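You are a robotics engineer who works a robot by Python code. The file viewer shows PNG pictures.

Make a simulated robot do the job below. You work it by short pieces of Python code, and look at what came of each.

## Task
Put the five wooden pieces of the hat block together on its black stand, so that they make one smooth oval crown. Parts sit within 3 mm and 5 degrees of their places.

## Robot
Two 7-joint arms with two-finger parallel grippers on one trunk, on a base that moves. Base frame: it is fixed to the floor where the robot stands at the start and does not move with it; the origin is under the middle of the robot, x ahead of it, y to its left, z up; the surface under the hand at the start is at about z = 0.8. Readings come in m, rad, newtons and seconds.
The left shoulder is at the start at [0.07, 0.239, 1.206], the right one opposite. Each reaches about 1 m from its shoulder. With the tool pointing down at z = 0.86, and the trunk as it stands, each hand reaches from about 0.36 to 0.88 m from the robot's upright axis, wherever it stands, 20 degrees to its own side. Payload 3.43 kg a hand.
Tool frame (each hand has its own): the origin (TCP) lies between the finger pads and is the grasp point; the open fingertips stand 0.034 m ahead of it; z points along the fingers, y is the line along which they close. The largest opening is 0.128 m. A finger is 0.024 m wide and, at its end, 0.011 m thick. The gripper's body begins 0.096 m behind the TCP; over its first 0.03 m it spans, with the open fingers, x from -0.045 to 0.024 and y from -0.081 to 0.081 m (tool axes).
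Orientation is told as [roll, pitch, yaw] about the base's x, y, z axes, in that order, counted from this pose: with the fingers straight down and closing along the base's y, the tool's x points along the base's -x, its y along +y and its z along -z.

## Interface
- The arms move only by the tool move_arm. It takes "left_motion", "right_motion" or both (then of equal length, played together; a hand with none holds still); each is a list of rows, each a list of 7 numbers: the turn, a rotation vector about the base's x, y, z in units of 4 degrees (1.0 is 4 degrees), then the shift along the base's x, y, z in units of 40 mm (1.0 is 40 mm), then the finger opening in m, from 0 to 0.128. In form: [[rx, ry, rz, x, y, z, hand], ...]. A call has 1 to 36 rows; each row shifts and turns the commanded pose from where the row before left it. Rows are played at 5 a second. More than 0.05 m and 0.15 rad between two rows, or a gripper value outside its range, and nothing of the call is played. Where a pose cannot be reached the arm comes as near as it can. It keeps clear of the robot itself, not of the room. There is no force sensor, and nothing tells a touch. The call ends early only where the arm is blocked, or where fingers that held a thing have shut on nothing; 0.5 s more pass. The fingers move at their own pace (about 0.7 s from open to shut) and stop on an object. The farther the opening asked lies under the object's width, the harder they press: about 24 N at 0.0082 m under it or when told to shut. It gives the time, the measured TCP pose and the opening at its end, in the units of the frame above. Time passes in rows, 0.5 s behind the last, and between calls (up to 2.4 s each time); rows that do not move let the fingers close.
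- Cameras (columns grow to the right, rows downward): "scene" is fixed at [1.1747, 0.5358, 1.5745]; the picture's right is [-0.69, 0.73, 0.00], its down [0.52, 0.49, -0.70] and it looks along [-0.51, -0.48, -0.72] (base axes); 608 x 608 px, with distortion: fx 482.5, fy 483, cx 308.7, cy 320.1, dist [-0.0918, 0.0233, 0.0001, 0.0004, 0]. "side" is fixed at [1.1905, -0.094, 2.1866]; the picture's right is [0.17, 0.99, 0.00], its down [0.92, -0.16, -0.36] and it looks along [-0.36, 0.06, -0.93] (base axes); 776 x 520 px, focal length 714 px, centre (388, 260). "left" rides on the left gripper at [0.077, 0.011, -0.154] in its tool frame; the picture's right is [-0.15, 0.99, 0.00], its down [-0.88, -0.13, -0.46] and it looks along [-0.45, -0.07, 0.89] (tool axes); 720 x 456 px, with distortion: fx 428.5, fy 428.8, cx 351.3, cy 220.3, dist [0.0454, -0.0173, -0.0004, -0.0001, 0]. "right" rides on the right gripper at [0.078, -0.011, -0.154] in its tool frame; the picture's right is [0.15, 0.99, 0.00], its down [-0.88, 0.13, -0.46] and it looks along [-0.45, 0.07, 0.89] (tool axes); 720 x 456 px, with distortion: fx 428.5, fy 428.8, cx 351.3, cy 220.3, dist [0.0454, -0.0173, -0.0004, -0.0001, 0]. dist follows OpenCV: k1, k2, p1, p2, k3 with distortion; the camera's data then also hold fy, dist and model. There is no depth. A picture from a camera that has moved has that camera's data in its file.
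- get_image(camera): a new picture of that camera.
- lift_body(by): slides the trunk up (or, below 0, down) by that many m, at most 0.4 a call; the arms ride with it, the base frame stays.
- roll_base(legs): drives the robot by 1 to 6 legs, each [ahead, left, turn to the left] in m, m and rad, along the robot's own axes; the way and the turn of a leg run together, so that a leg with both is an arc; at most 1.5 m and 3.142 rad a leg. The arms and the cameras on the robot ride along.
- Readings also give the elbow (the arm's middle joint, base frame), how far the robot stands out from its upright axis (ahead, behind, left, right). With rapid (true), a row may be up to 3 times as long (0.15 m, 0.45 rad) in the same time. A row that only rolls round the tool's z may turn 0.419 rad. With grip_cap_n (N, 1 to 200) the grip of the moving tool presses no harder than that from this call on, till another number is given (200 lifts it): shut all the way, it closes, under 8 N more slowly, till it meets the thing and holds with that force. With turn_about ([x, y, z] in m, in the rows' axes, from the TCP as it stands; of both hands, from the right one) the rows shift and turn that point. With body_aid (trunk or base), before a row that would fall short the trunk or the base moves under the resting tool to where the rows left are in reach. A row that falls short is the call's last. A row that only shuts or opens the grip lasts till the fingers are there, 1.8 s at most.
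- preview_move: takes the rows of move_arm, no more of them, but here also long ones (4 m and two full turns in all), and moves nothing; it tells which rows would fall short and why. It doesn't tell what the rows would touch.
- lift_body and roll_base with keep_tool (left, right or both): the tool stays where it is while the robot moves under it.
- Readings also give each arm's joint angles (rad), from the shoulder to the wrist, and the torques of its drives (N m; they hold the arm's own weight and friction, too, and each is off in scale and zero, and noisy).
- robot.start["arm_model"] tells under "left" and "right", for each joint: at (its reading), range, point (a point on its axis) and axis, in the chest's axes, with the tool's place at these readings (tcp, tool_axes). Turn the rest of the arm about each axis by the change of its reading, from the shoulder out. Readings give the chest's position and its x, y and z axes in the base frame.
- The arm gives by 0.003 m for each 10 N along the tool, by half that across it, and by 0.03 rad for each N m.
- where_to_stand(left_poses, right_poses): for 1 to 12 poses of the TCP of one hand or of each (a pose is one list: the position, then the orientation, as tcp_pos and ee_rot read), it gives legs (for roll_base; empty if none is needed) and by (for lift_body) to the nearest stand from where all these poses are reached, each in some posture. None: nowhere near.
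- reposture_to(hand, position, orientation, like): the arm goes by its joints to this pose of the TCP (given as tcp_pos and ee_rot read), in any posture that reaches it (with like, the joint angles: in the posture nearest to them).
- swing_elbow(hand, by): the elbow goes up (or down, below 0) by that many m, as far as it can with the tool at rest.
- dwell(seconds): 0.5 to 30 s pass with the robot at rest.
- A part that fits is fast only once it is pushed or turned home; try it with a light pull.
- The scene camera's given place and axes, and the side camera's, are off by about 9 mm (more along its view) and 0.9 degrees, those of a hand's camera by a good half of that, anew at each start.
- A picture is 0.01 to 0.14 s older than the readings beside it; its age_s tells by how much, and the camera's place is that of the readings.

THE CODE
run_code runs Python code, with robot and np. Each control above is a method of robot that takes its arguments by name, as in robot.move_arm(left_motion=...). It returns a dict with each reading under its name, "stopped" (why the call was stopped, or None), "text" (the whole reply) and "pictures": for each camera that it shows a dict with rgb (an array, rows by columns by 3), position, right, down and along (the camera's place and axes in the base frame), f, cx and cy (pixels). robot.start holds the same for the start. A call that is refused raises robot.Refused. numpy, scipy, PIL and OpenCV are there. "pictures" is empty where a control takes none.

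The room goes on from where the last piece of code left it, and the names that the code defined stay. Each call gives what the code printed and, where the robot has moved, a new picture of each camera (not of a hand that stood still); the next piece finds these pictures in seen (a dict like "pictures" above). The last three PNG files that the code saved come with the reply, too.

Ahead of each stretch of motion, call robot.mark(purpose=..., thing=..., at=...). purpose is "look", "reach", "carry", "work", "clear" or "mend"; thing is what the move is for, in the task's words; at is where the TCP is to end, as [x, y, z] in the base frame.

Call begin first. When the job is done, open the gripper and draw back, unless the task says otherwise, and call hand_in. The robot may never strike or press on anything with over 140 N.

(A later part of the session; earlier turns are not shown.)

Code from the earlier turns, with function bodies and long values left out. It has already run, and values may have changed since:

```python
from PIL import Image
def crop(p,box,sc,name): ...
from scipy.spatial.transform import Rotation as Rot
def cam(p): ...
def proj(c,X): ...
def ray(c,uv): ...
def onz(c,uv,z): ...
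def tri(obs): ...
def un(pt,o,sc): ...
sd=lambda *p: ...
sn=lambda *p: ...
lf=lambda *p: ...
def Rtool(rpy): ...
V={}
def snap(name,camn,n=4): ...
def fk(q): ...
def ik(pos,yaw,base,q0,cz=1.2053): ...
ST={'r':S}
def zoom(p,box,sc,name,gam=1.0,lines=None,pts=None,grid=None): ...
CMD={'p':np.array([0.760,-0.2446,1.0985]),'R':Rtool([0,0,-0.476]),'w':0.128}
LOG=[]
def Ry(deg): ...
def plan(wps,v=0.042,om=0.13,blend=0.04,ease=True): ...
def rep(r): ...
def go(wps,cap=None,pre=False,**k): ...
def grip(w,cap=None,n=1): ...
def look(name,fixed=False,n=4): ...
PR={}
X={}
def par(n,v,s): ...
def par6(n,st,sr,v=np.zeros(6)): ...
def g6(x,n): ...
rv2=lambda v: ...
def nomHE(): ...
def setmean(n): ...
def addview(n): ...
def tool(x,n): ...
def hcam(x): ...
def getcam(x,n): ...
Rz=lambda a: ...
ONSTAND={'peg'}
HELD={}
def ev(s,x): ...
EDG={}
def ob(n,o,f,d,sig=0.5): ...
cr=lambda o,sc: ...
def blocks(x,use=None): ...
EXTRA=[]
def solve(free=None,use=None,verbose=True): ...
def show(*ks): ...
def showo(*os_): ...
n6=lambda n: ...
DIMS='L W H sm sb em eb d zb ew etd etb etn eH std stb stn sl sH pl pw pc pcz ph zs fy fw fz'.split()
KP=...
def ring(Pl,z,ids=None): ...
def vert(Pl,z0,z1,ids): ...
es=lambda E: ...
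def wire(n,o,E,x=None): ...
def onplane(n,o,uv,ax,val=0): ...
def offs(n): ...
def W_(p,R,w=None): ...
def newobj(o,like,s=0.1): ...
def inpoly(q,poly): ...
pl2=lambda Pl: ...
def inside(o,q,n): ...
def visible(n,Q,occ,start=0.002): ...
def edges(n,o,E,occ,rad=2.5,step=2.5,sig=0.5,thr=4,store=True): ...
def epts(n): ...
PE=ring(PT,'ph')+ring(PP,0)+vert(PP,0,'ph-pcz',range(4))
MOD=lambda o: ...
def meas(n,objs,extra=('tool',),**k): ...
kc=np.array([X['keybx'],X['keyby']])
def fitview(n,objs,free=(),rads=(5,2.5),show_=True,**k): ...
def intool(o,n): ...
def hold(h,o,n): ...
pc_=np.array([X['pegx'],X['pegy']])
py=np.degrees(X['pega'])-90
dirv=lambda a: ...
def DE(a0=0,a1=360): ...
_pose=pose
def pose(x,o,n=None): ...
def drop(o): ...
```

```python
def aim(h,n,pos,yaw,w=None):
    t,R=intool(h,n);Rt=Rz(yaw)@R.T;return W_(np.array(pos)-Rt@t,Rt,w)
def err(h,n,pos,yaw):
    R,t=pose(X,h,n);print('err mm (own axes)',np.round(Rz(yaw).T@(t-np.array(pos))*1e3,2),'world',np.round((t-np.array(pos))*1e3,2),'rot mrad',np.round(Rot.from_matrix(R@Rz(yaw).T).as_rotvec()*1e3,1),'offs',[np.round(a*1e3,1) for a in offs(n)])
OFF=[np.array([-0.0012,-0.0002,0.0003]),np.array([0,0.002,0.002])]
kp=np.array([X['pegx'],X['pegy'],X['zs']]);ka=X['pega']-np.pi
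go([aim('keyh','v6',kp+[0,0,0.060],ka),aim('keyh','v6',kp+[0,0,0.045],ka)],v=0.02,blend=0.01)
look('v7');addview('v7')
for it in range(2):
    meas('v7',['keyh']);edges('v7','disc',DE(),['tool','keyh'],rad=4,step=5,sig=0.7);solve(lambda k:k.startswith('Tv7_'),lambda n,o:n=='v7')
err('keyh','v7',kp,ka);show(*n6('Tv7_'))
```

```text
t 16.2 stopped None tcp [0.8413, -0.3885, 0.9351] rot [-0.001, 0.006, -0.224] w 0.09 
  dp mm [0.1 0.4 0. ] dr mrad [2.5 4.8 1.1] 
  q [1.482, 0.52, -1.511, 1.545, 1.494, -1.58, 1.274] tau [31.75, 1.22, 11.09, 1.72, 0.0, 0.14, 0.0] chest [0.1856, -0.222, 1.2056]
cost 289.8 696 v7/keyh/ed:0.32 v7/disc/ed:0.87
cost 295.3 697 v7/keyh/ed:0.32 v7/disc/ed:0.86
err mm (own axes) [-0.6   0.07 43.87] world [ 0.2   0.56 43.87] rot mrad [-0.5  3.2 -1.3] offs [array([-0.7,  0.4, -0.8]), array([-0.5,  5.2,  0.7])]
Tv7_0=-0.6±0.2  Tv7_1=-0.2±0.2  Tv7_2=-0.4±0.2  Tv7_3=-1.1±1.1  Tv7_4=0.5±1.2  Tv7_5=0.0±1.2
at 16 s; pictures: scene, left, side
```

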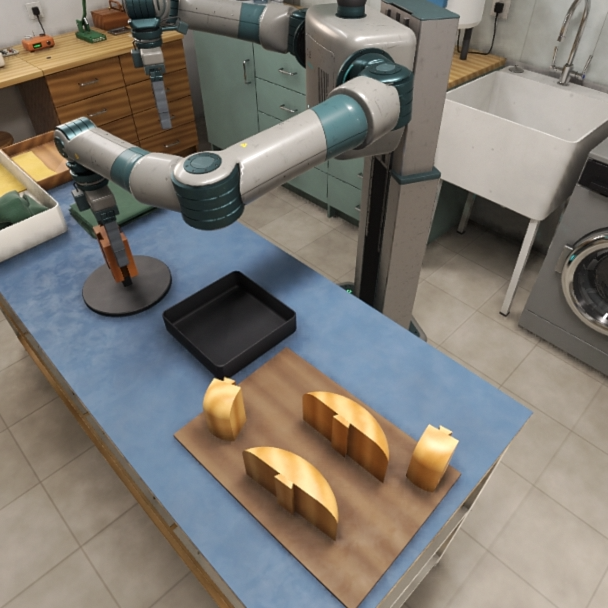

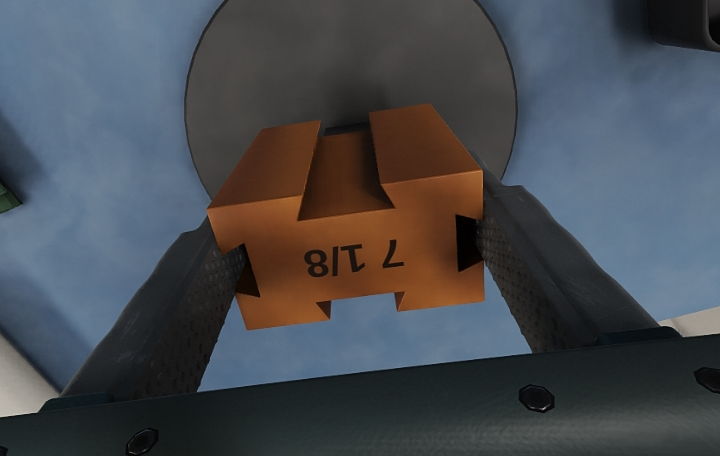

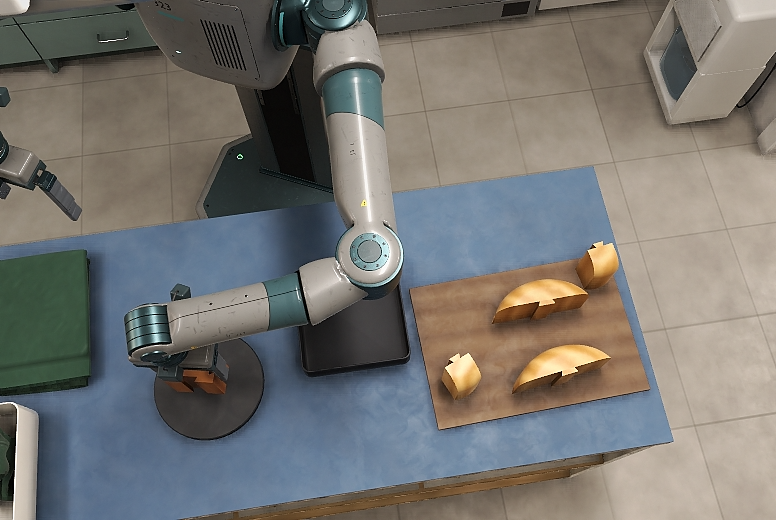

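```python
def slip(h,n,objs):
    hold(h+n,h,n);fitview(n,[h+n]+objs,free=n6(h+n+'_'),rads=(5,2.5))
    d=intool(h+n,n)[0]-intool(h,n)[0];print('slip mm',np.round(d*1e3,2),'mrad',np.round(g6(X,h+n+'_')[3:]*1e3,1),'n',len(EDG[(n,h+n)][1]));return d
t0=ST['r']['left_joint torques'][0]
r=go([(CMD['p']+[-0.0001,-0.0004,-0.015],None,None)],v=0.007)
look('v8');addview('v8');d=slip('keyh','v8',[])
if abs(r['left_joint torques'][0]-t0)<2.5 and np.linalg.norm(d)<0.0006:
    r=go([(CMD['p']+[0,0,-0.0305],None,None)],v=0.012)
    look('v9');addview('v9');d=slip('keyh','v9',[]);err('keyhv9','v9',kp,ka)
```

```text
t 17.4 stopped None tcp [0.8393, -0.3878, 0.9199] rot [-0.001, 0.004, -0.224] w 0.09 
  dp mm [-1.8  1.5 -0.2] dr mrad [2.1 2.8 1.2] 
  q [1.471, 0.518, -1.536, 1.543, 1.485, -1.552, 1.276] tau [31.57, 0.98, 11.21, 1.36, 0.01, 0.1, -0.01] chest [0.1855, -0.222, 1.2052]
cost 179.0 627 v8/keyhv8/ed:0.30
slip mm [ 0.1   0.18 -0.02] mrad [-1.8  1.  -0.8] n 627
t 18.7 stopped None tcp [0.8392, -0.3881, 0.8932] rot [-0.001, 0.004, -0.224] w 0.09 
  dp mm [-1.9  1.2  3.6] dr mrad [2.1 2.8 1.2] 
  q [1.431, 0.515, -1.546, 1.531, 1.452, -1.518, 1.271] tau [31.56, 0.99, 10.98, 1.41, -0.04, 0.13, -0.05] chest [0.1855, -0.222, 1.2052]
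cost 183.7 627 v9/keyhv9/ed:0.30
slip mm [ 0.04  0.14 -0.02] mrad [-1.3  0.4 -0.5] n 627
err mm (own axes) [-1.49 -1.36  2.63] world [-1.    1.76  2.63] rot mrad [ 2.7  0.9 -1. ] offs [array([-2. ,  1.7,  3.4]), array([1.3, 2.9, 0.5])]
at 19 s; pictures: scene, left, side
```

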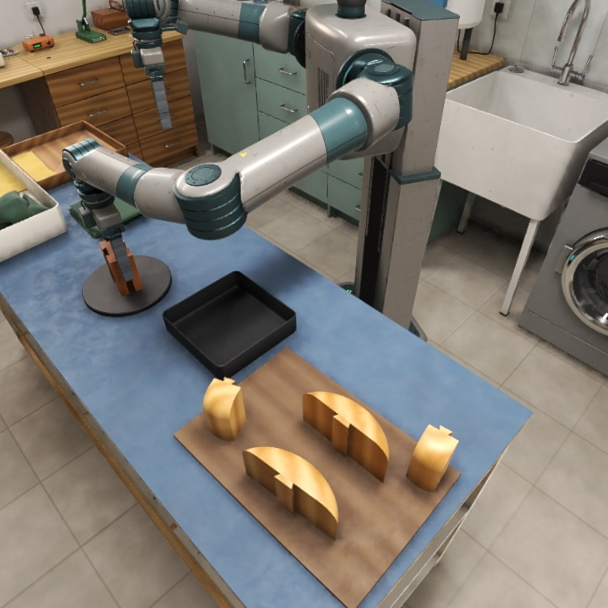

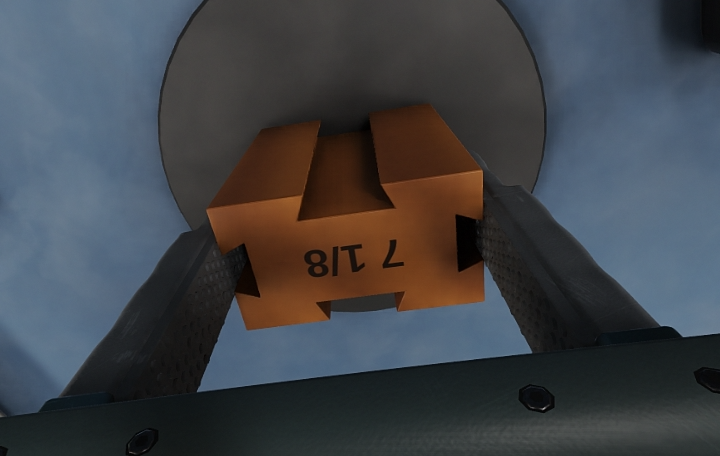

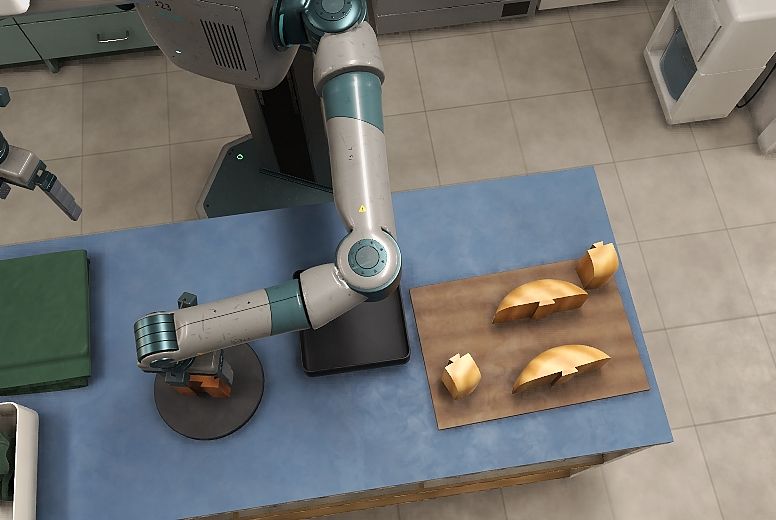

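```python
print(V['v9']['position'],seen['left']['position'])
look('v9b',True);print(V['v9b']['position']);addview('v9b')
for n in('v8','v9','v9b'):
    for it in range(2):
        edges(n,'disc',DE(),['tool','keyh'],rad=4,step=5,sig=0.7);solve(lambda k:k.startswith('T'+n+'_'),lambda m,o:m==n,verbose=it==1)
    err('keyhv9',n,kp,ka);show(*n6('T'+n+'_'))
zoom(V['v9b'],(140,0,580,330),2.7,'a.png',0.6,wire('v9b','peg',DE()))
newobj('keyS','peg');ONSTAND.add('keyS');X['keySa']=ka;PR['keySa']=(ka,1)
KF=ring(KP,'H')+ring(KP,0)+vert(KP,0,'H',[0,5,10,15])
Image.fromarray(np.hstack([zoom(V['v9b_scene'],(95,230,155,305),10,None,0.7,w_) for w_ in(None,wire('v9b_scene','keyS',KF))])).save('b.png')
for cp,cR,r_ in LOG:
    Rc=np.array(r_['chest axes']).T;p,R,_=fk(r_['left_joint angles']);print(np.round((Rc@p+r_['chest position']-cp)*1e3,1),np.round((r_['left_tcp_pos']-cp)*1e3,1))
```

```text
[ 0.7668 -0.3584  1.0465] [ 0.7668 -0.3584  1.0465]
[ 0.7668 -0.3584  1.0465]
cost 261.9 702 v8/keyhv8/ed:0.30 v8/disc/ed:0.84
err mm (own axes) [ 0.06 -0.66 28.54] world [-0.66  0.09 28.54] rot mrad [ 0.8  1.5 -1.5] offs [array([-1.6,  0.2, -1.2]), array([-0.5,  3.4,  0.1])]
Tv8_0=-0.4±0.2  Tv8_1=-0.7±0.2  Tv8_2=-0.6±0.2  Tv8_3=-1.3±1.1  Tv8_4=0.3±1.2  Tv8_5=0.0±1.2
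cost 310.0 709 v9/keyhv9/ed:0.30 v9/disc/ed:0.96
err mm (own axes) [-0.11 -0.59  1.43] world [-0.55  0.24  1.43] rot mrad [ 1.2  0.6 -1. ] offs [array([-1.6,  0.3,  2.2]), array([-0.2,  2.5,  0.5])]
Tv9_0=0.4±0.2  Tv9_1=-1.4±0.2  Tv9_2=-1.2±0.1  Tv9_3=-1.5±1.2  Tv9_4=-0.4±1.1  Tv9_5=0.0±1.2
cost 126.5 82 v9b/disc/ed:0.96
err mm (own axes) [-0.11 -0.59  1.43] world [-0.55  0.24  1.43] rot mrad [ 1.2  0.6 -1. ] offs [array([-1.6,  0.3,  2.2]), array([-0.2,  2.5,  0.5])]
Tv9b_0=0.4±0.2  Tv9b_1=-1.4±0.2  Tv9b_2=-1.2±0.1  Tv9b_3=-1.5±1.2  Tv9b_4=-0.4±1.1  Tv9b_5=0.0±1.2
[-5.8  3.4  3.4] [-1.5  1.6  2. ]
[-4.4  4.7  3.9] [0.2 2.1 1.4]
[-5.7  1.7  2.6] [-3.   0.4  0.4]
[-5.7  2.9  2.7] [-3.   0.5  0.4]
[-4.1  2.   4.1] [-1.  -1.3 -0.6]
[-3.4  1.8  4.1] [0.1 0.4 0. ]
[-4.6  2.2  3. ] [-1.8  1.5 -0.2]
[-4.3  2.1  5.9] [-1.9  1.2  3.6]
at 19 s; pictures: a.png, b.png
```

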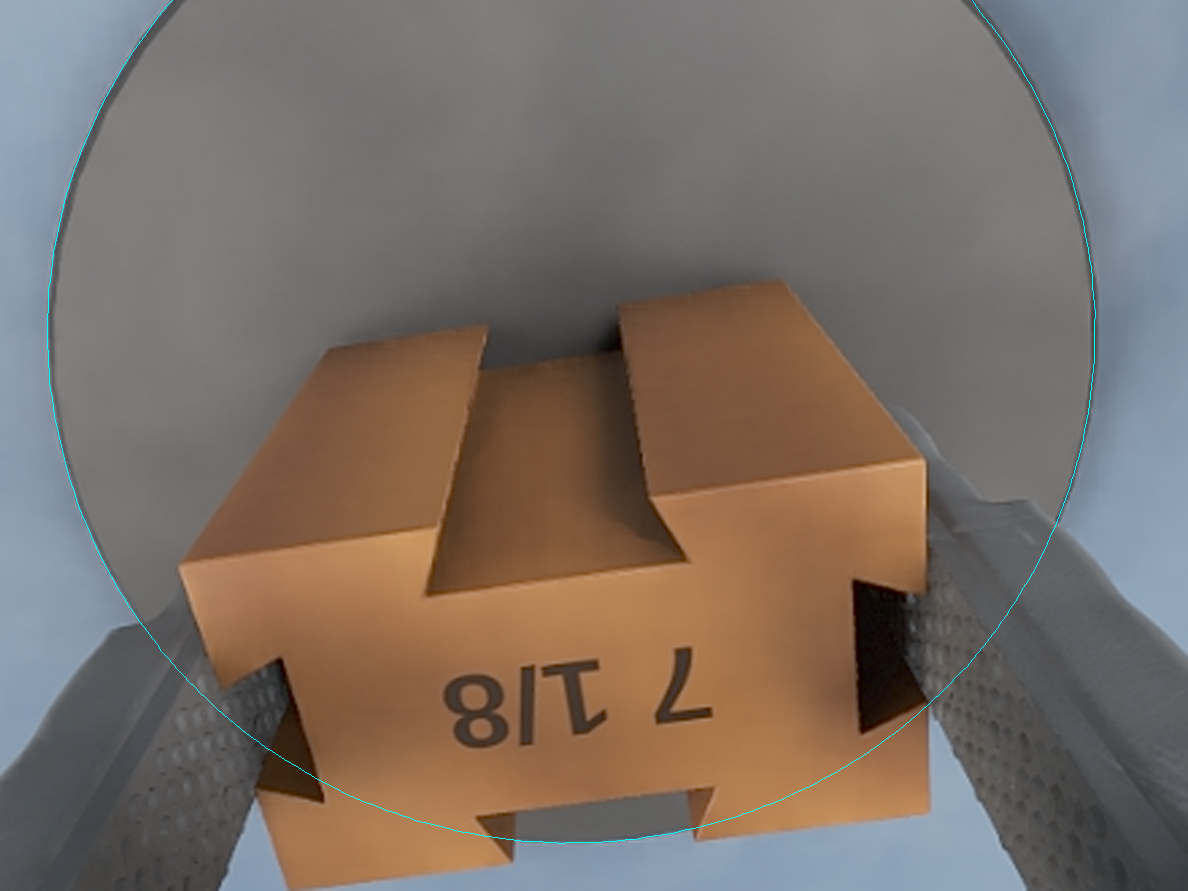

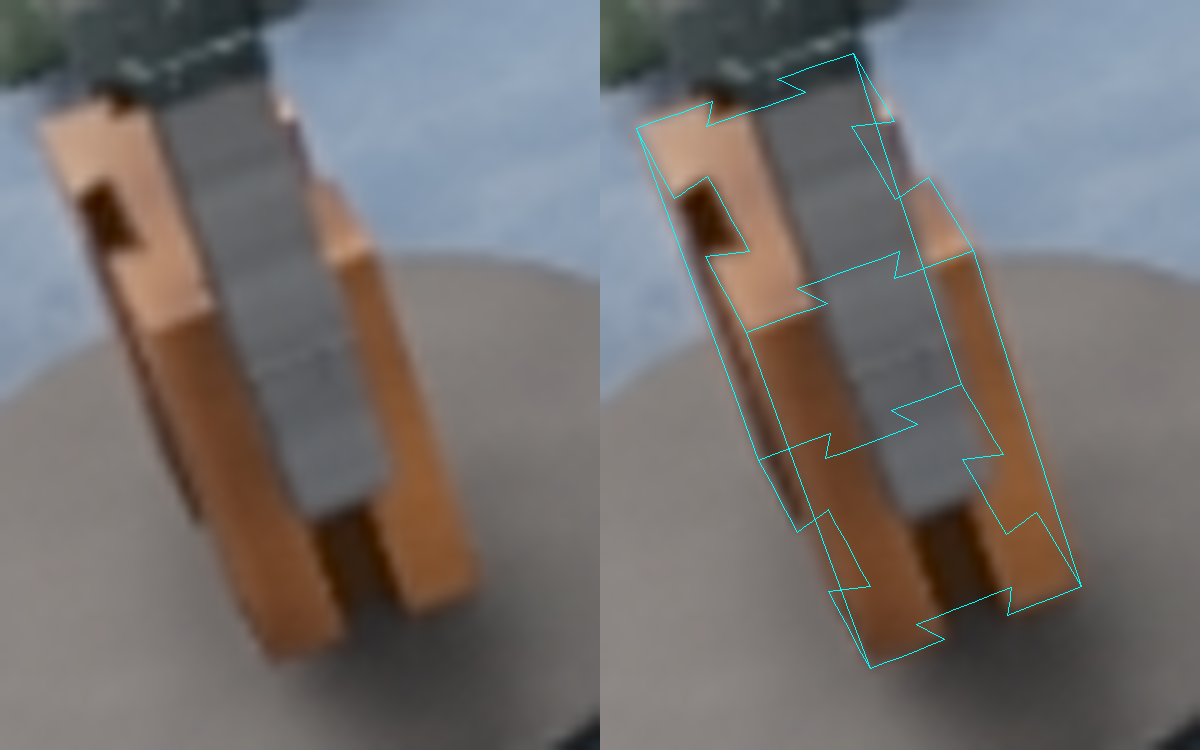

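```python
robot.mark(purpose='work',thing='centre piece of the hat block',at=[0.840,-0.389,0.891])
r=go([(CMD['p']+[0.0004,0,-0.003],None,None)],v=0.005)
n='v10';look(n);addview(n);d=slip('keyh',n,[])
for it in range(2):
    edges(n,'disc',DE(),['tool','keyh'],rad=4,step=5,sig=0.7);solve(lambda k:k.startswith('T'+n+'_'),lambda m,o:m==n,verbose=it==1)
err('keyh'+n,n,kp,ka)
```

```text
t 19.4 stopped None tcp [0.8391, -0.388, 0.8931] rot [-0.001, 0.002, -0.224] w 0.09 
  dp mm [-2.4  1.3  6.5] dr mrad [1.6 0.9 1.2] 
  q [1.429, 0.515, -1.545, 1.529, 1.45, -1.518, 1.269] tau [27.25, 0.65, 7.36, 1.77, 0.07, -0.34, 0.13] chest [0.1844, -0.222, 1.2044]
cost 179.2 628 v10/keyhv10/ed:0.29
slip mm [ 0.04  0.12 -0.02] mrad [-1.2  0.4 -0.5] n 628
cost 300.4 711 v10/keyhv10/ed:0.29 v10/disc/ed:0.93
err mm (own axes) [-0.42 -0.63  1.57] world [-0.52  0.55  1.57] rot mrad [ 0.  -0.9  0. ] offs [array([-2.1,  0.7,  5.3]), array([-1.2,  1. ,  1.5])]
at 19 s; pictures: scene, side
```

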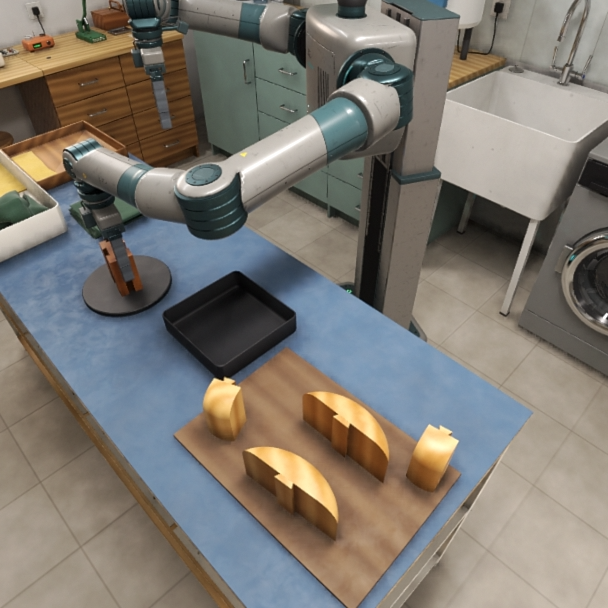

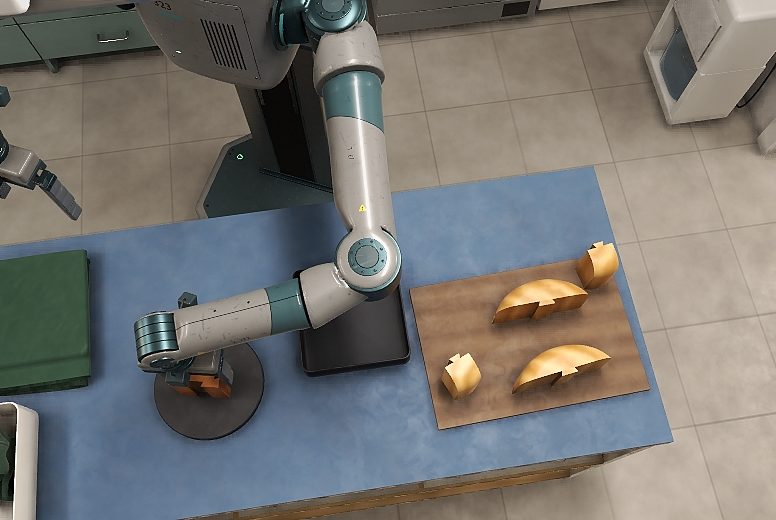

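```python
robot.mark(purpose='clear',thing='centre piece of the hat block',at=[0.840,-0.389,0.985])
grip(0.108);look('v11');addview('v11')
def gpos(o,back): return np.array([X[o+'x'],X[o+'y']])-back*dirv(np.degrees(X[o+'a']))
g=gpos('e2',0.021);gy=np.degrees(X['e2a'])-180
for rad in(5,2.5):
    meas('v11',['keyS'],rad=rad);edges('v11','disc',DE(),['tool','keyS'],rad=4,step=5,sig=0.7);solve(lambda k:k.startswith('Tv11_') or k.startswith('keyS'),lambda m,o:m=='v11')
showo('keyS');print(offs('v11'),g,gy)
```

```text
t 19.9 stopped None tcp [0.8394, -0.3878, 0.8882] rot [0.0, 0.003, -0.222] w 0.1077 
  dp mm [-2.1  1.5  1.6] dr mrad [2.8 1.6 3.1] 
  q [1.426, 0.515, -1.548, 1.529, 1.447, -1.517, 1.271] tau [29.99, 0.85, 10.56, 1.67, 0.07, 0.11, -0.03] chest [0.1843, -0.2226, 1.2034]
cost 515.2 730 v11/keyS/ed:0.48 v11/disc/ed:1.30
cost 413.8 742 v11/keyS/ed:0.28 v11/disc/ed:1.33
keyS 0.8409 -0.3893 -102.85  ±0.1 0.1 0.07
(array([-0.002 ,  0.001 ,  0.0002]), array([0.0011, 0.002 , 0.0018])) [0.9179 0.0892] 21.65598122297959
at 20 s; pictures: scene, left, side
```

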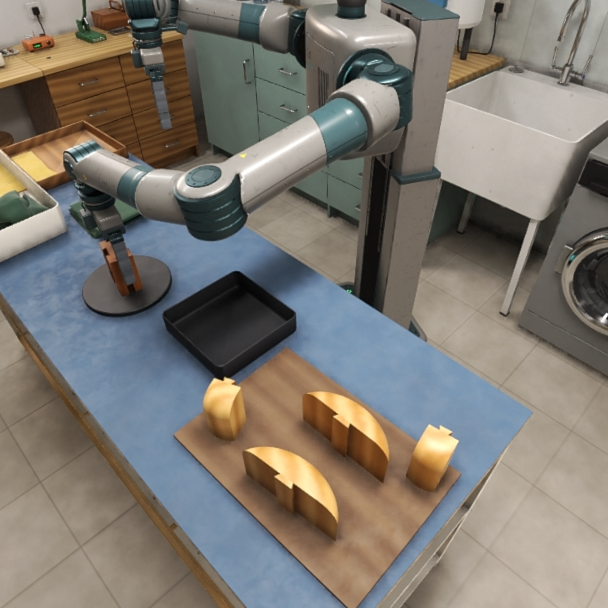

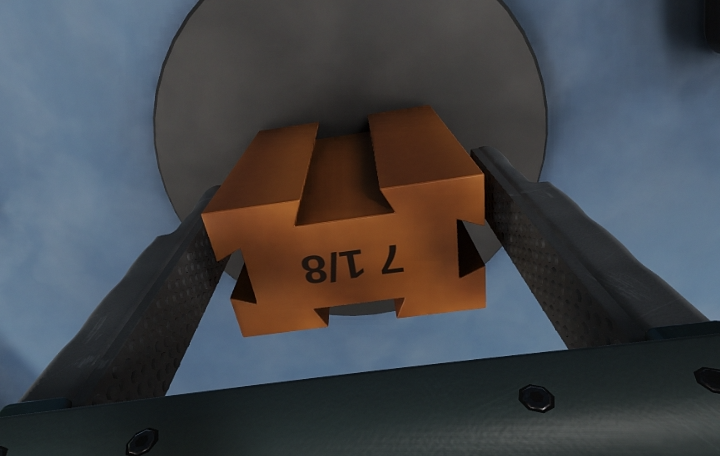

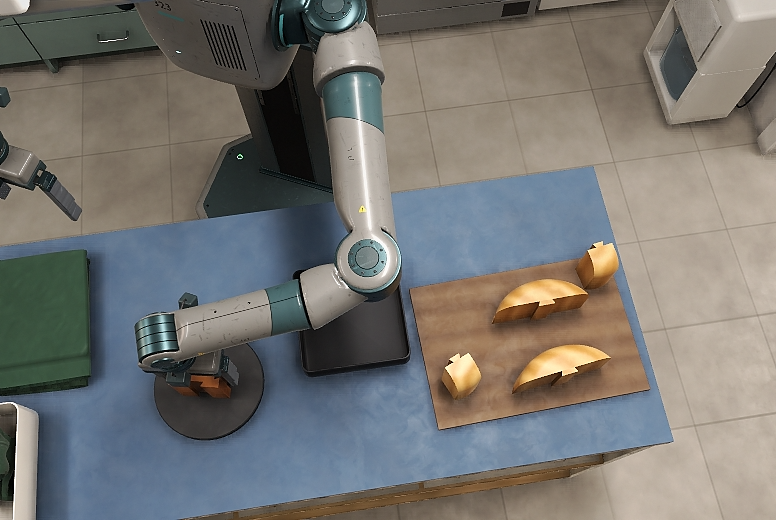

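```python
OFF=[np.array([-0.001,0.001,0.0005]),np.zeros(3)]
robot.mark(purpose='reach',thing='first end piece of the hat block',at=[*map(float,g),0.885])
go([(CMD['p']+[0,0,0.115],None,None),W_((*g,0.972),Ry(gy),0.085)],blend=0.04)
look('v12',True);addview('v12');newobj('e2b','e2')
fitview('v12',['e2b','s2','board'],free=['e2bx','e2by','e2ba']);showo('e2','e2b');print(offs('v12'));show(*n6('Tv12_'))
zoom(V['v12'],(270,90,450,260),6,'a.png',0.7,pts=epts('v12'));
```

```text
t 24.3 stopped None tcp [0.916, 0.0881, 0.9741] rot [0.002, 0.004, 0.38] w 0.0858 
  dp mm [-2.9 -0.1  2.6] dr mrad [0.4 4.5 2. ] 
  q [1.496, 1.401, -1.461, 1.634, 1.562, -1.611, 1.086] tau [16.17, 1.93, 10.5, 1.22, 0.06, -0.05, 0.07] chest [0.1852, -0.2208, 1.2044]
cost 91.3 179 v12/e2b/ed:0.49 v12/s2/ed:0.17 v12/board/ed:0.34
e2 0.8984 0.0815 201.66  ±0.5 0.5 0.11
e2b 0.8985 0.0813 202.01  ±0.2 0.2 0.13
(array([-0.0034,  0.0011,  0.0027]), array([0.0015, 0.0043, 0.0002]))
Tv12_0=-0.0±0.3  Tv12_1=0.6±0.2  Tv12_2=-0.1±0.3  Tv12_3=0.9±0.8  Tv12_4=-1.0±0.8  Tv12_5=0.2±0.9
at 24 s; pictures: scene, left, side, a.png
```

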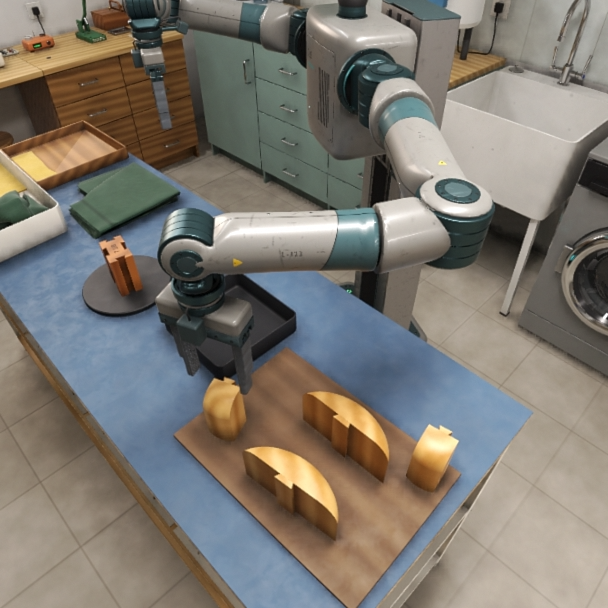

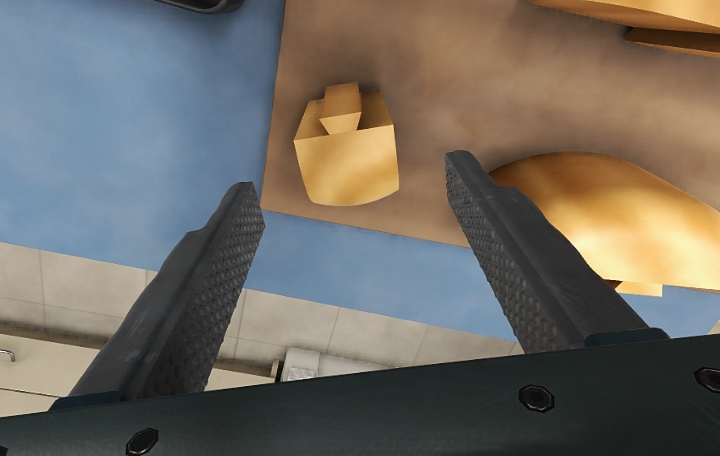

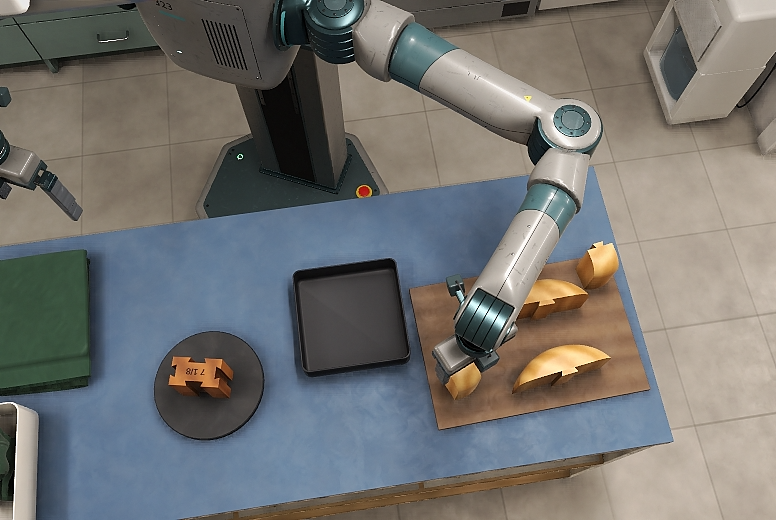

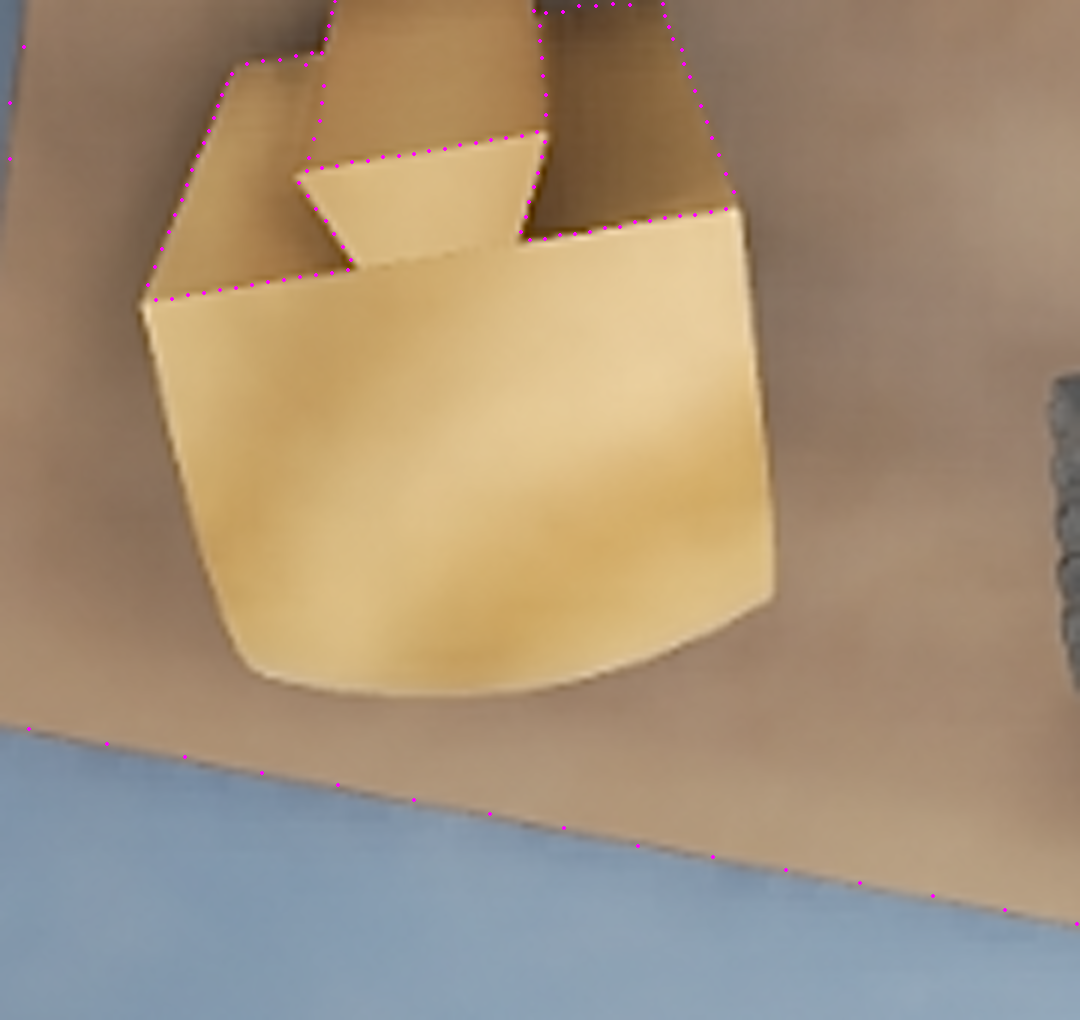

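```python
EDG[('v12','e2')]=EDG[('v12','e2b')];drop('e2b')
OFF=[np.array([-0.0025,0.0012,0.0012]),np.array([0.001,0.002,0.001])]
go([W_((*g,0.887),Ry(gy+0.1),0.072)],v=0.03)
n='v13';look(n);addview(n);fitview(n,['e2','s2','board']);print(offs(n),intool('e2',n),len(EDG[(n,'e2')][1]));show(*n6('T'+n+'_'))
rms=lambda n,o:[np.sqrt(np.mean(b**2)) for k,b,_ in blocks(X,lambda m,p:(m,p)==(n,o))][-1]
if rms(n,'e2')<0.8 and abs(intool('e2',n)[0][1])<0.002:
    grip(0.0);n='v14';look(n);addview(n);hold('e2h','e2','v13')
    fitview(n,['e2h','s2','board'],free=n6('e2h_'));print(intool('e2h',n))
    zoom(V[n],(250,80,460,320),4.5,'a.png',0.7,pts=epts(n))
```

```text
t 25.9 stopped None tcp [0.9203, 0.089, 0.8892] rot [-0.005, -0.001, 0.376] w 0.0708 
  dp mm [-0.1  1.   3.4] dr mrad [-3.3 -0.8 -2.7] 
  q [1.363, 1.382, -1.538, 1.6, 1.527, -1.395, 1.077] tau [16.55, 5.45, 10.58, 0.72, 0.11, -0.01, -0.01] chest [0.1844, -0.2192, 1.2067]
cost 197.1 247 v13/e2/ed:0.54 v13/board/ed:0.60
(array([-0.0009,  0.0012,  0.0018]), array([-0.0042, -0.0028, -0.0052])) (array([0.0227, 0.0011, 0.0808]), array([[ 1.    , -0.0044, -0.0026],
       [-0.0044, -1.    , -0.0066],
       [-0.0025,  0.0066, -1.    ]])) 218
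Tv13_0=0.0±0.1  Tv13_1=-0.0±0.0  Tv13_2=-1.6±0.2  Tv13_3=-0.5±0.5  Tv13_4=-2.2±0.6  Tv13_5=-2.2±0.8
t 26.9 stopped None tcp [0.9204, 0.0894, 0.8886] rot [-0.003, 0.006, 0.378] w 0.051 
  dp mm [0.  1.4 2.8] dr mrad [-4.   6.5 -0.7] 
  q [1.363, 1.379, -1.536, 1.595, 1.532, -1.4, 1.072] tau [16.71, 5.45, 10.93, 0.84, 0.17, 0.12, -0.03] chest [0.1846, -0.2192, 1.2066]
cost 164.0 244 v14/e2h/ed:0.52 v14/board/ed:0.40
(array([0.0226, 0.0002, 0.081 ]), array([[ 1.    , -0.0044,  0.0003],
       [-0.0044, -1.    , -0.0052],
       [ 0.0003,  0.0052, -1.    ]]))
at 27 s; pictures: scene, left, side, a.png
```

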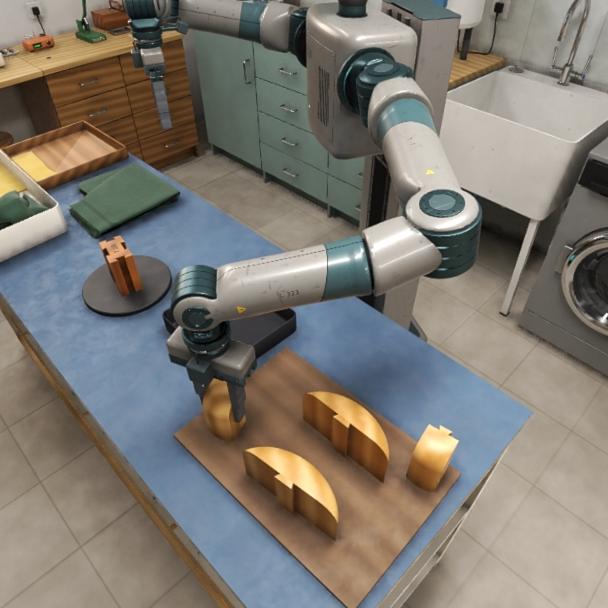

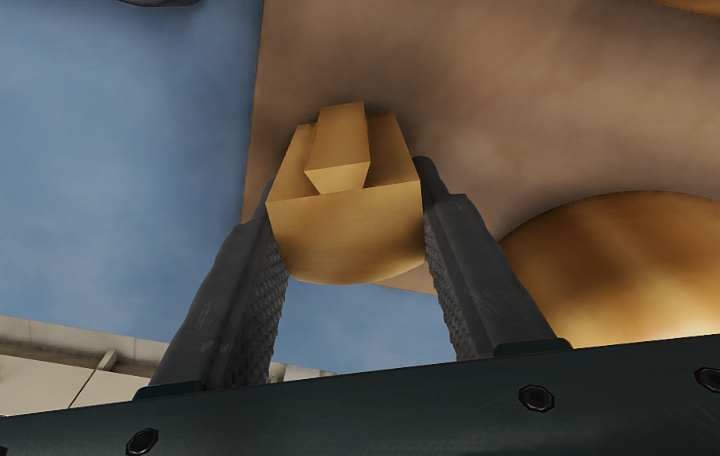

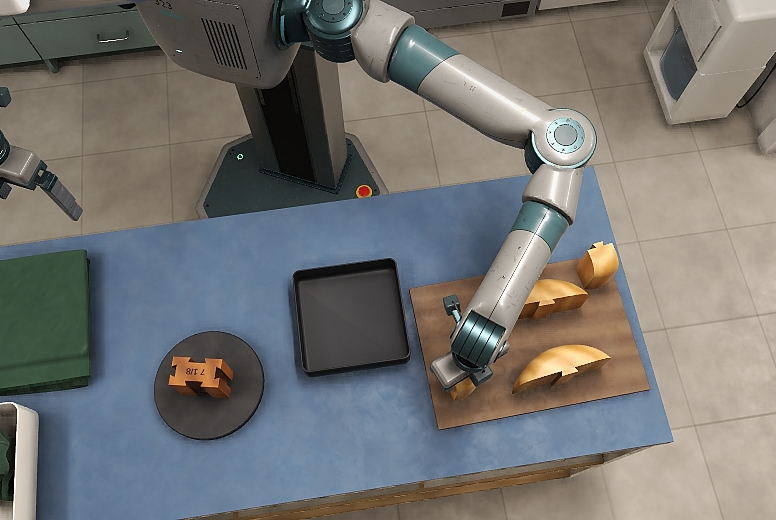

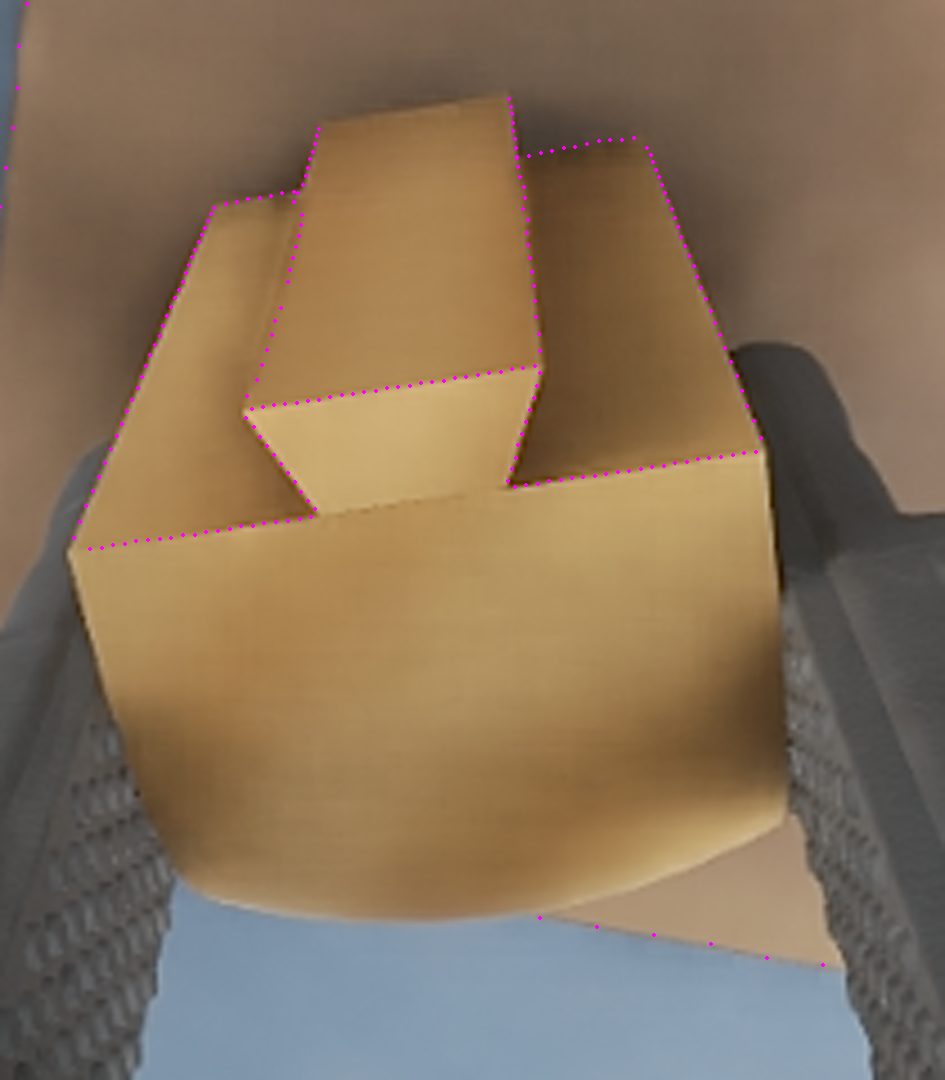

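```python
def slot(k,which,gap,z):
    a=X[k+'a']+{'E-':0,'far':np.pi/2,'E+':np.pi,'near':-np.pi/2}[which];r_=(X['L'] if which[0]=='E' else X['W'])/2+gap
    return np.array([X[k+'x']+r_*np.cos(a),X[k+'y']+r_*np.sin(a),X['zs']+z]),a+np.pi
HELD['e2h']=np.diag([1.,-1,-1])
for i,s_ in((3,0.002),(4,0.05),(5,0.002)): par(f'e2h_{i}',0,s_)
solve(lambda k:k in n6('e2h_'),lambda n,o:n=='v14')
OFF=[np.array([-0.0012,0.0,0.0]),np.array([0,0.002,0.0])]
tgt=aim('e2h','v14',*slot('keyS','E+',0.002,0.114));print(tgt)
robot.mark(purpose='carry',thing='first end piece of the hat block',at=[float(tgt[0][0]),float(tgt[0][1]),0.894])
wp=[(CMD['p']+[0,0,0.09],None,None),(tgt[0]+[0.005,0.04,0.018],tgt[1],None),tgt]
go(wp,pre=True)
go(wp,blend=0.03)
n='v15';look(n,True);addview(n);hold('e2i','e2h','v14');newobj('keyT','keyS');ONSTAND.add('keyT')
fitview(n,['e2i','keyT'],free=n6('e2i_')+['keyTx','keyTy','keyTa'],thr=6);print(intool('e2i',n));showo('keyS','keyT');err('e2i',n,*slot('keyT','E+',0,0.0));show(*n6('T'+n+'_'))
zoom(V[n],(260,0,440,220),5,'a.png',0.7,pts=epts(n));
```

```text
cost 173.3 244 v14/e2h/ed:0.52 v14/board/ed:0.40
(array([ 0.8573, -0.3217,  1.0065]), array([[-0.2257, -0.9742,  0.0065],
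       [-0.9742,  0.2256, -0.0014],
       [-0.0001, -0.0066, -1.    ]]), None)
14 every row is in reach
t 30.7 stopped None tcp [0.8545, -0.3218, 1.0088] rot [-0.01, 0.002, 1.344] w 0.051 
  dp mm [-2.8 -0.1  2.3] dr mrad [-2.8 -2.8  0.8] 
  q [1.569, 0.667, -1.464, 1.653, 1.566, -1.667, 2.805] tau [29.21, 0.88, 10.8, 0.41, -0.05, 0.15, -0.02] chest [0.1841, -0.2212, 1.2101]
cost 88.1 366 v15/e2i/ed:0.24 v15/keyT/ed:0.27
(array([0.0227, 0.0001, 0.0807]), array([[ 1.    , -0.0051,  0.0002],
       [-0.0051, -1.    , -0.0044],
       [ 0.0002,  0.0044, -1.    ]]))
keyS 0.8409 -0.3893 -102.85  ±0.1 0.1 0.07
keyT 0.8416 -0.3874 -102.94  ±0.7 0.7 0.11
err mm (own axes) [  0.27  -1.5  115.48] world [ -1.52   0.08 115.48] rot mrad [-1.8 -5.1  2.5] offs [array([-2.8,  0.2,  1.1]), array([-1.6, -2.9, -0.9])]
Tv15_0=-0.0±0.7  Tv15_1=-0.0±0.7  Tv15_2=-2.0±0.3  Tv15_3=0.5±1.1  Tv15_4=-0.4±1.1  Tv15_5=0.0±1.2
at 31 s; pictures: scene, left, side, a.png
```

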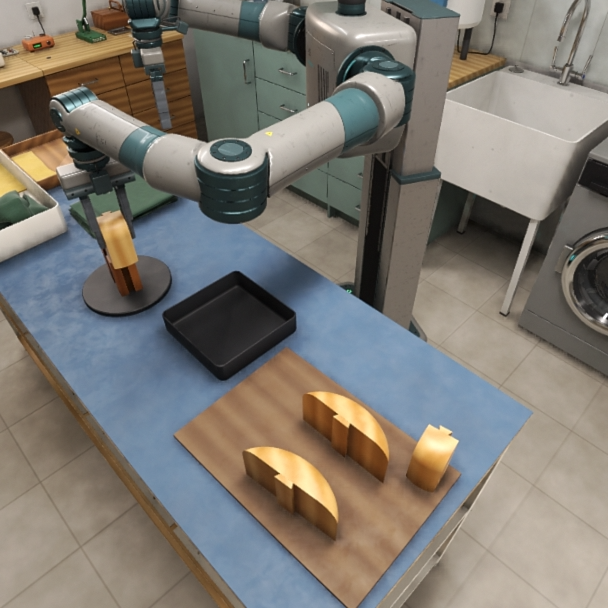

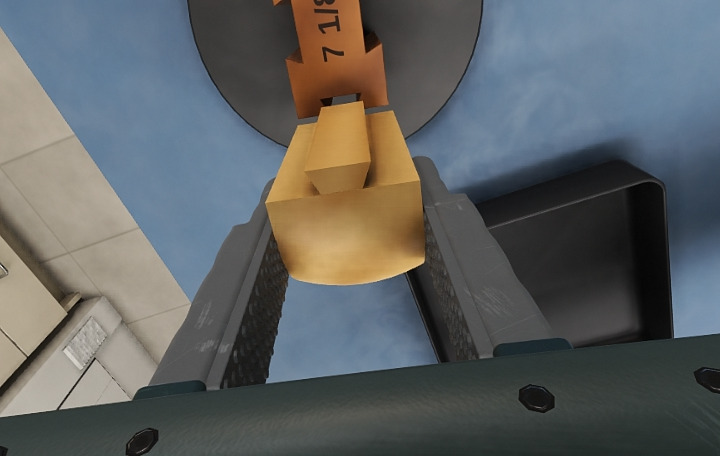

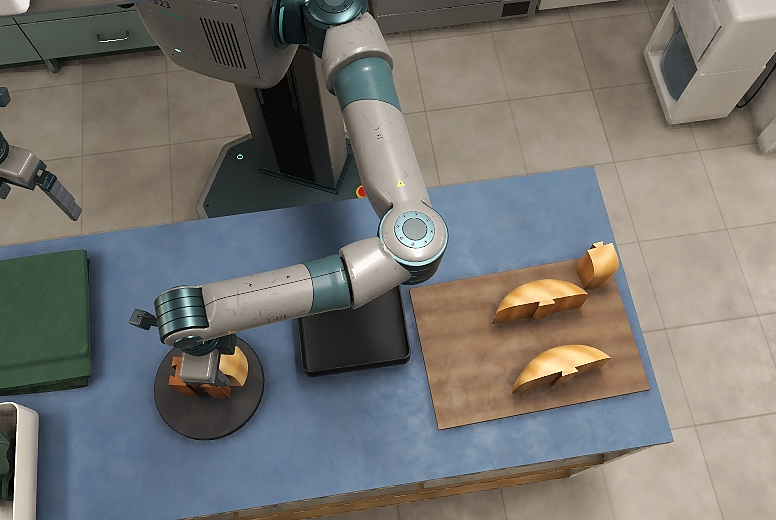

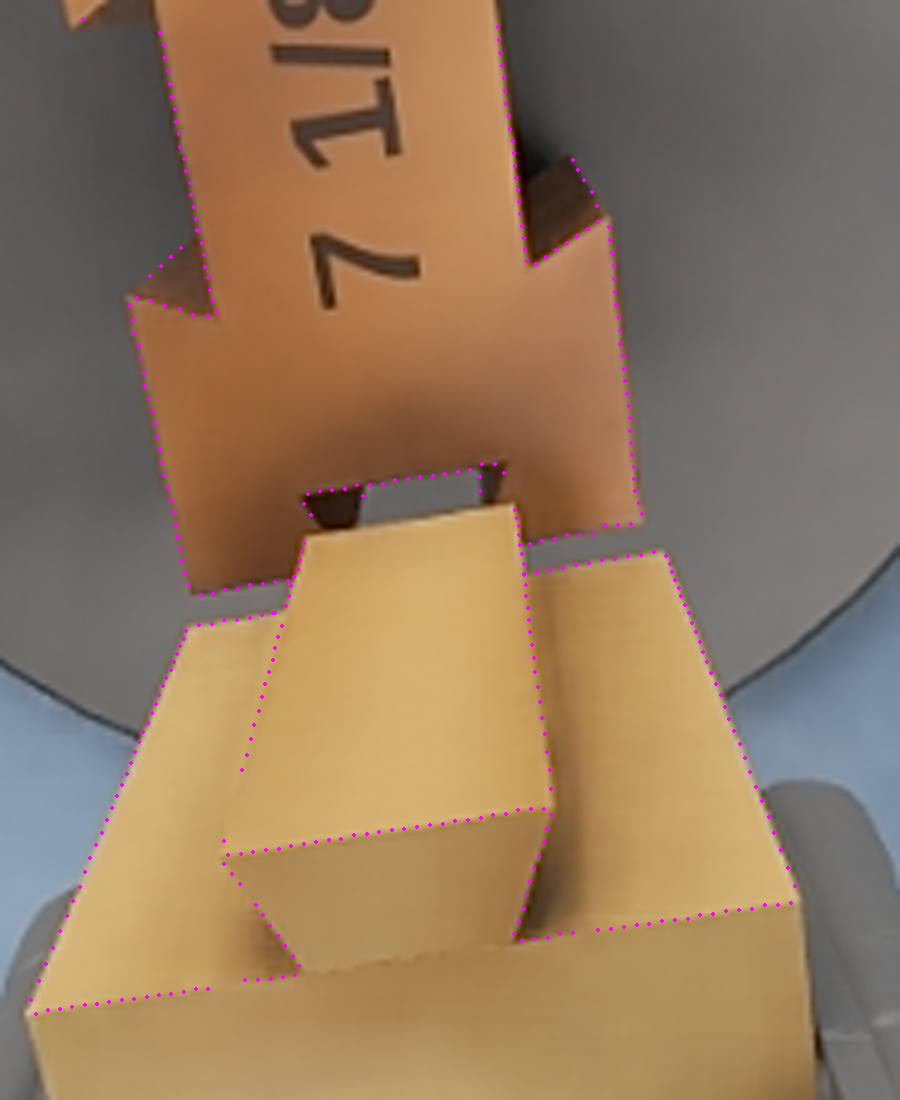

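```python
import time
def merge(n,a,b): EDG[(n,b)]=EDG[(n,a)];drop(a)
merge('v15','keyT','keyS');merge('v15','e2i','e2h')
for n in('v8','v9','v10'): merge(n,'keyh'+n,'keyh')
EDG.pop(('v9b','disc'));[X.pop(k) for k in n6('Tv9b_')]
for n,o in(('v12','e2'),('v13','e2'),('v14','e2h')): meas(n,[o],thr=7,rad=1.5)
for k in list(EDG):
    if k[1]=='disc' and k[0]!='v1': EDG[k]=(*EDG[k][:5],2.0)
for n in('v12_side','v12_scene'): meas(n,['keyS'],extra=(),rad=1.5,sig=0.7)
EXTRA[:]=[lambda x:(pose(x,'keyh','v10')[1][2]-x['zs'])/0.0002]
t0=time.time();solve(verbose=False);print(time.time()-t0)
show(*DIMS,'dr');show(*n6('he'));showo('peg','keyS','e1','s1','s2')
for n in V:
    if 'T'+n+'_0' in X: print(n,np.round(g6(X,'T'+n+'_')*1e3,1),[np.round(a*1e3,1) for a in offs(n)] if 'cp' in V[n] else '')
print(intool('e2h','v15'));err('e2h','v15',*slot('keyS','E+',0,0.0))
```

```text
8.376031875610352
L=89.4±0.1  W=51.6±0.1  H=99.8±0.1  sm=25.2±0.0  sb=33.1±0.1  em=15.3±0.0  eb=23.4±0.1  d=8.9±0.0  zb=807.7±0.9  ew=51.2±0.1  etd=8.8±0.0  etb=21.5±0.0  etn=13.7±0.1  eH=99.7±0.2  std=8.7±0.1  stb=31.8±0.3  stn=24.3±0.7  sl=183.8±0.3  sH=99.6±0.7  pl=30.1±0.2  pw=20.1±0.2  pc=2.0±0.1  pcz=4.6±0.7  ph=37.8±0.3  zs=814.3±0.9  fy=0.8±0.3  fw=23.2±0.2  fz=33.9±0.4  dr=105.0±0.2
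he0=-0.2±0.3  he1=-1.0±0.2  he2=5.0±0.8  he3=-6.3±0.5  he4=0.4±0.5  he5=6.0±0.9
peg 0.8411 -0.3888 77.11  ±0.4 0.3 0.26
keyS 0.8409 -0.3885 -103.00  ±0.4 0.3 0.07
e1 0.7253 0.3995 187.62  ±0.5 0.5 0.27
s1 0.8138 0.2697 0.93  ±0.4 0.4 0.09
s2 0.9483 0.2768 6.56  ±0.5 0.4 0.11
left0 [ 0.3  0.3  0.9 -0.   0.2  1.3] 
v1 [ 0.8  0.  -0.4  0.  -0.3  0.3] 
v2 [-0.1  0.3 -0.2 -0.5 -0.5  0.1] [array([-1.7,  2.1,  1.7]), array([-5.6, -2.3, -3.7])]
v3 [-0.6 -0.3  0.6  1.7  0.7  1.5] [array([-0.5,  2.4,  2.1]), array([0.7, 1.1, 2.9])]
v4 [ 0.6  0.2  0.  -1.2  0.7  0. ] [array([-2.2,  1. ,  0.6]), array([-2.4, -2.4,  3.7])]
v5 [ 0.5  0.3  0.2  0.1  0.9 -1. ] [array([-2.3,  1.1,  0.7]), array([-1.2, -1. ,  2.7])]
v6 [-0.7  0.4  0.4  0.9  0.1 -0.1] [array([-1.1,  0.3,  0.2]), array([-1. ,  3.9,  3.2])]
v7 [-0.4  0.3  0.1 -0.   0.2  0. ] [array([-0.6,  0.9, -0.3]), array([0.7, 5. , 0.7])]
v8 [-0.3 -0.1 -0.  -0.2  0.1  0. ] [array([-1.6,  0.8, -0.6]), array([0.5, 3.3, 0.1])]
v9 [ 0.5 -0.8 -0.4 -0.5 -0.2  0. ] [array([-1.5,  1. ,  3. ]), array([0.9, 2.7, 0.5])]
v10 [ 0.2 -0.1  0.3 -0.3 -0.1 -0. ] [array([-2. ,  1.2,  5.9]), array([0.1, 0.9, 1.6])]
v11 [-0.2  0.4  0.2 -0.1  0.8 -0.7] [array([-1.6,  1.6,  2.1]), array([2.3, 2.5, 1.1])]
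v12 [-0.1  0.5  0.1  0.5 -0.4 -0.3] [array([-3.5,  1. ,  3. ]), array([ 1.1,  5. , -0.2])]
v13 [ 0.1 -0.4 -1.3 -0.2 -1.  -0.5] [array([-0.9,  0.8,  2.1]), array([-3.9, -1.7, -3.4])]
v14 [-0.1 -0.2 -0.  -0.1  0.1  0.4] [array([-0.6,  1.3,  3.1]), array([-5.1,  5.5, -1.5])]
v15 [-0.4 -0.8 -0.3 -0.   0.   0.3] [array([-3.1, -0.5,  2.9]), array([-2.1, -2.5, -0.6])]
(array([0.0229, 0.0002, 0.0802]), array([[ 1.    , -0.0032,  0.0013],
       [-0.0032, -1.    , -0.0034],
       [ 0.0013,  0.0034, -1.    ]]))
err mm (own axes) [  0.14  -1.47 114.93] world [ -1.46   0.2  114.93] rot mrad [-1.5 -5.9  1.9] offs [array([-3.1, -0.5,  2.9]), array([-2.1, -2.5, -0.6])]
at 31 s; pictures: none, as the robot has not moved
```

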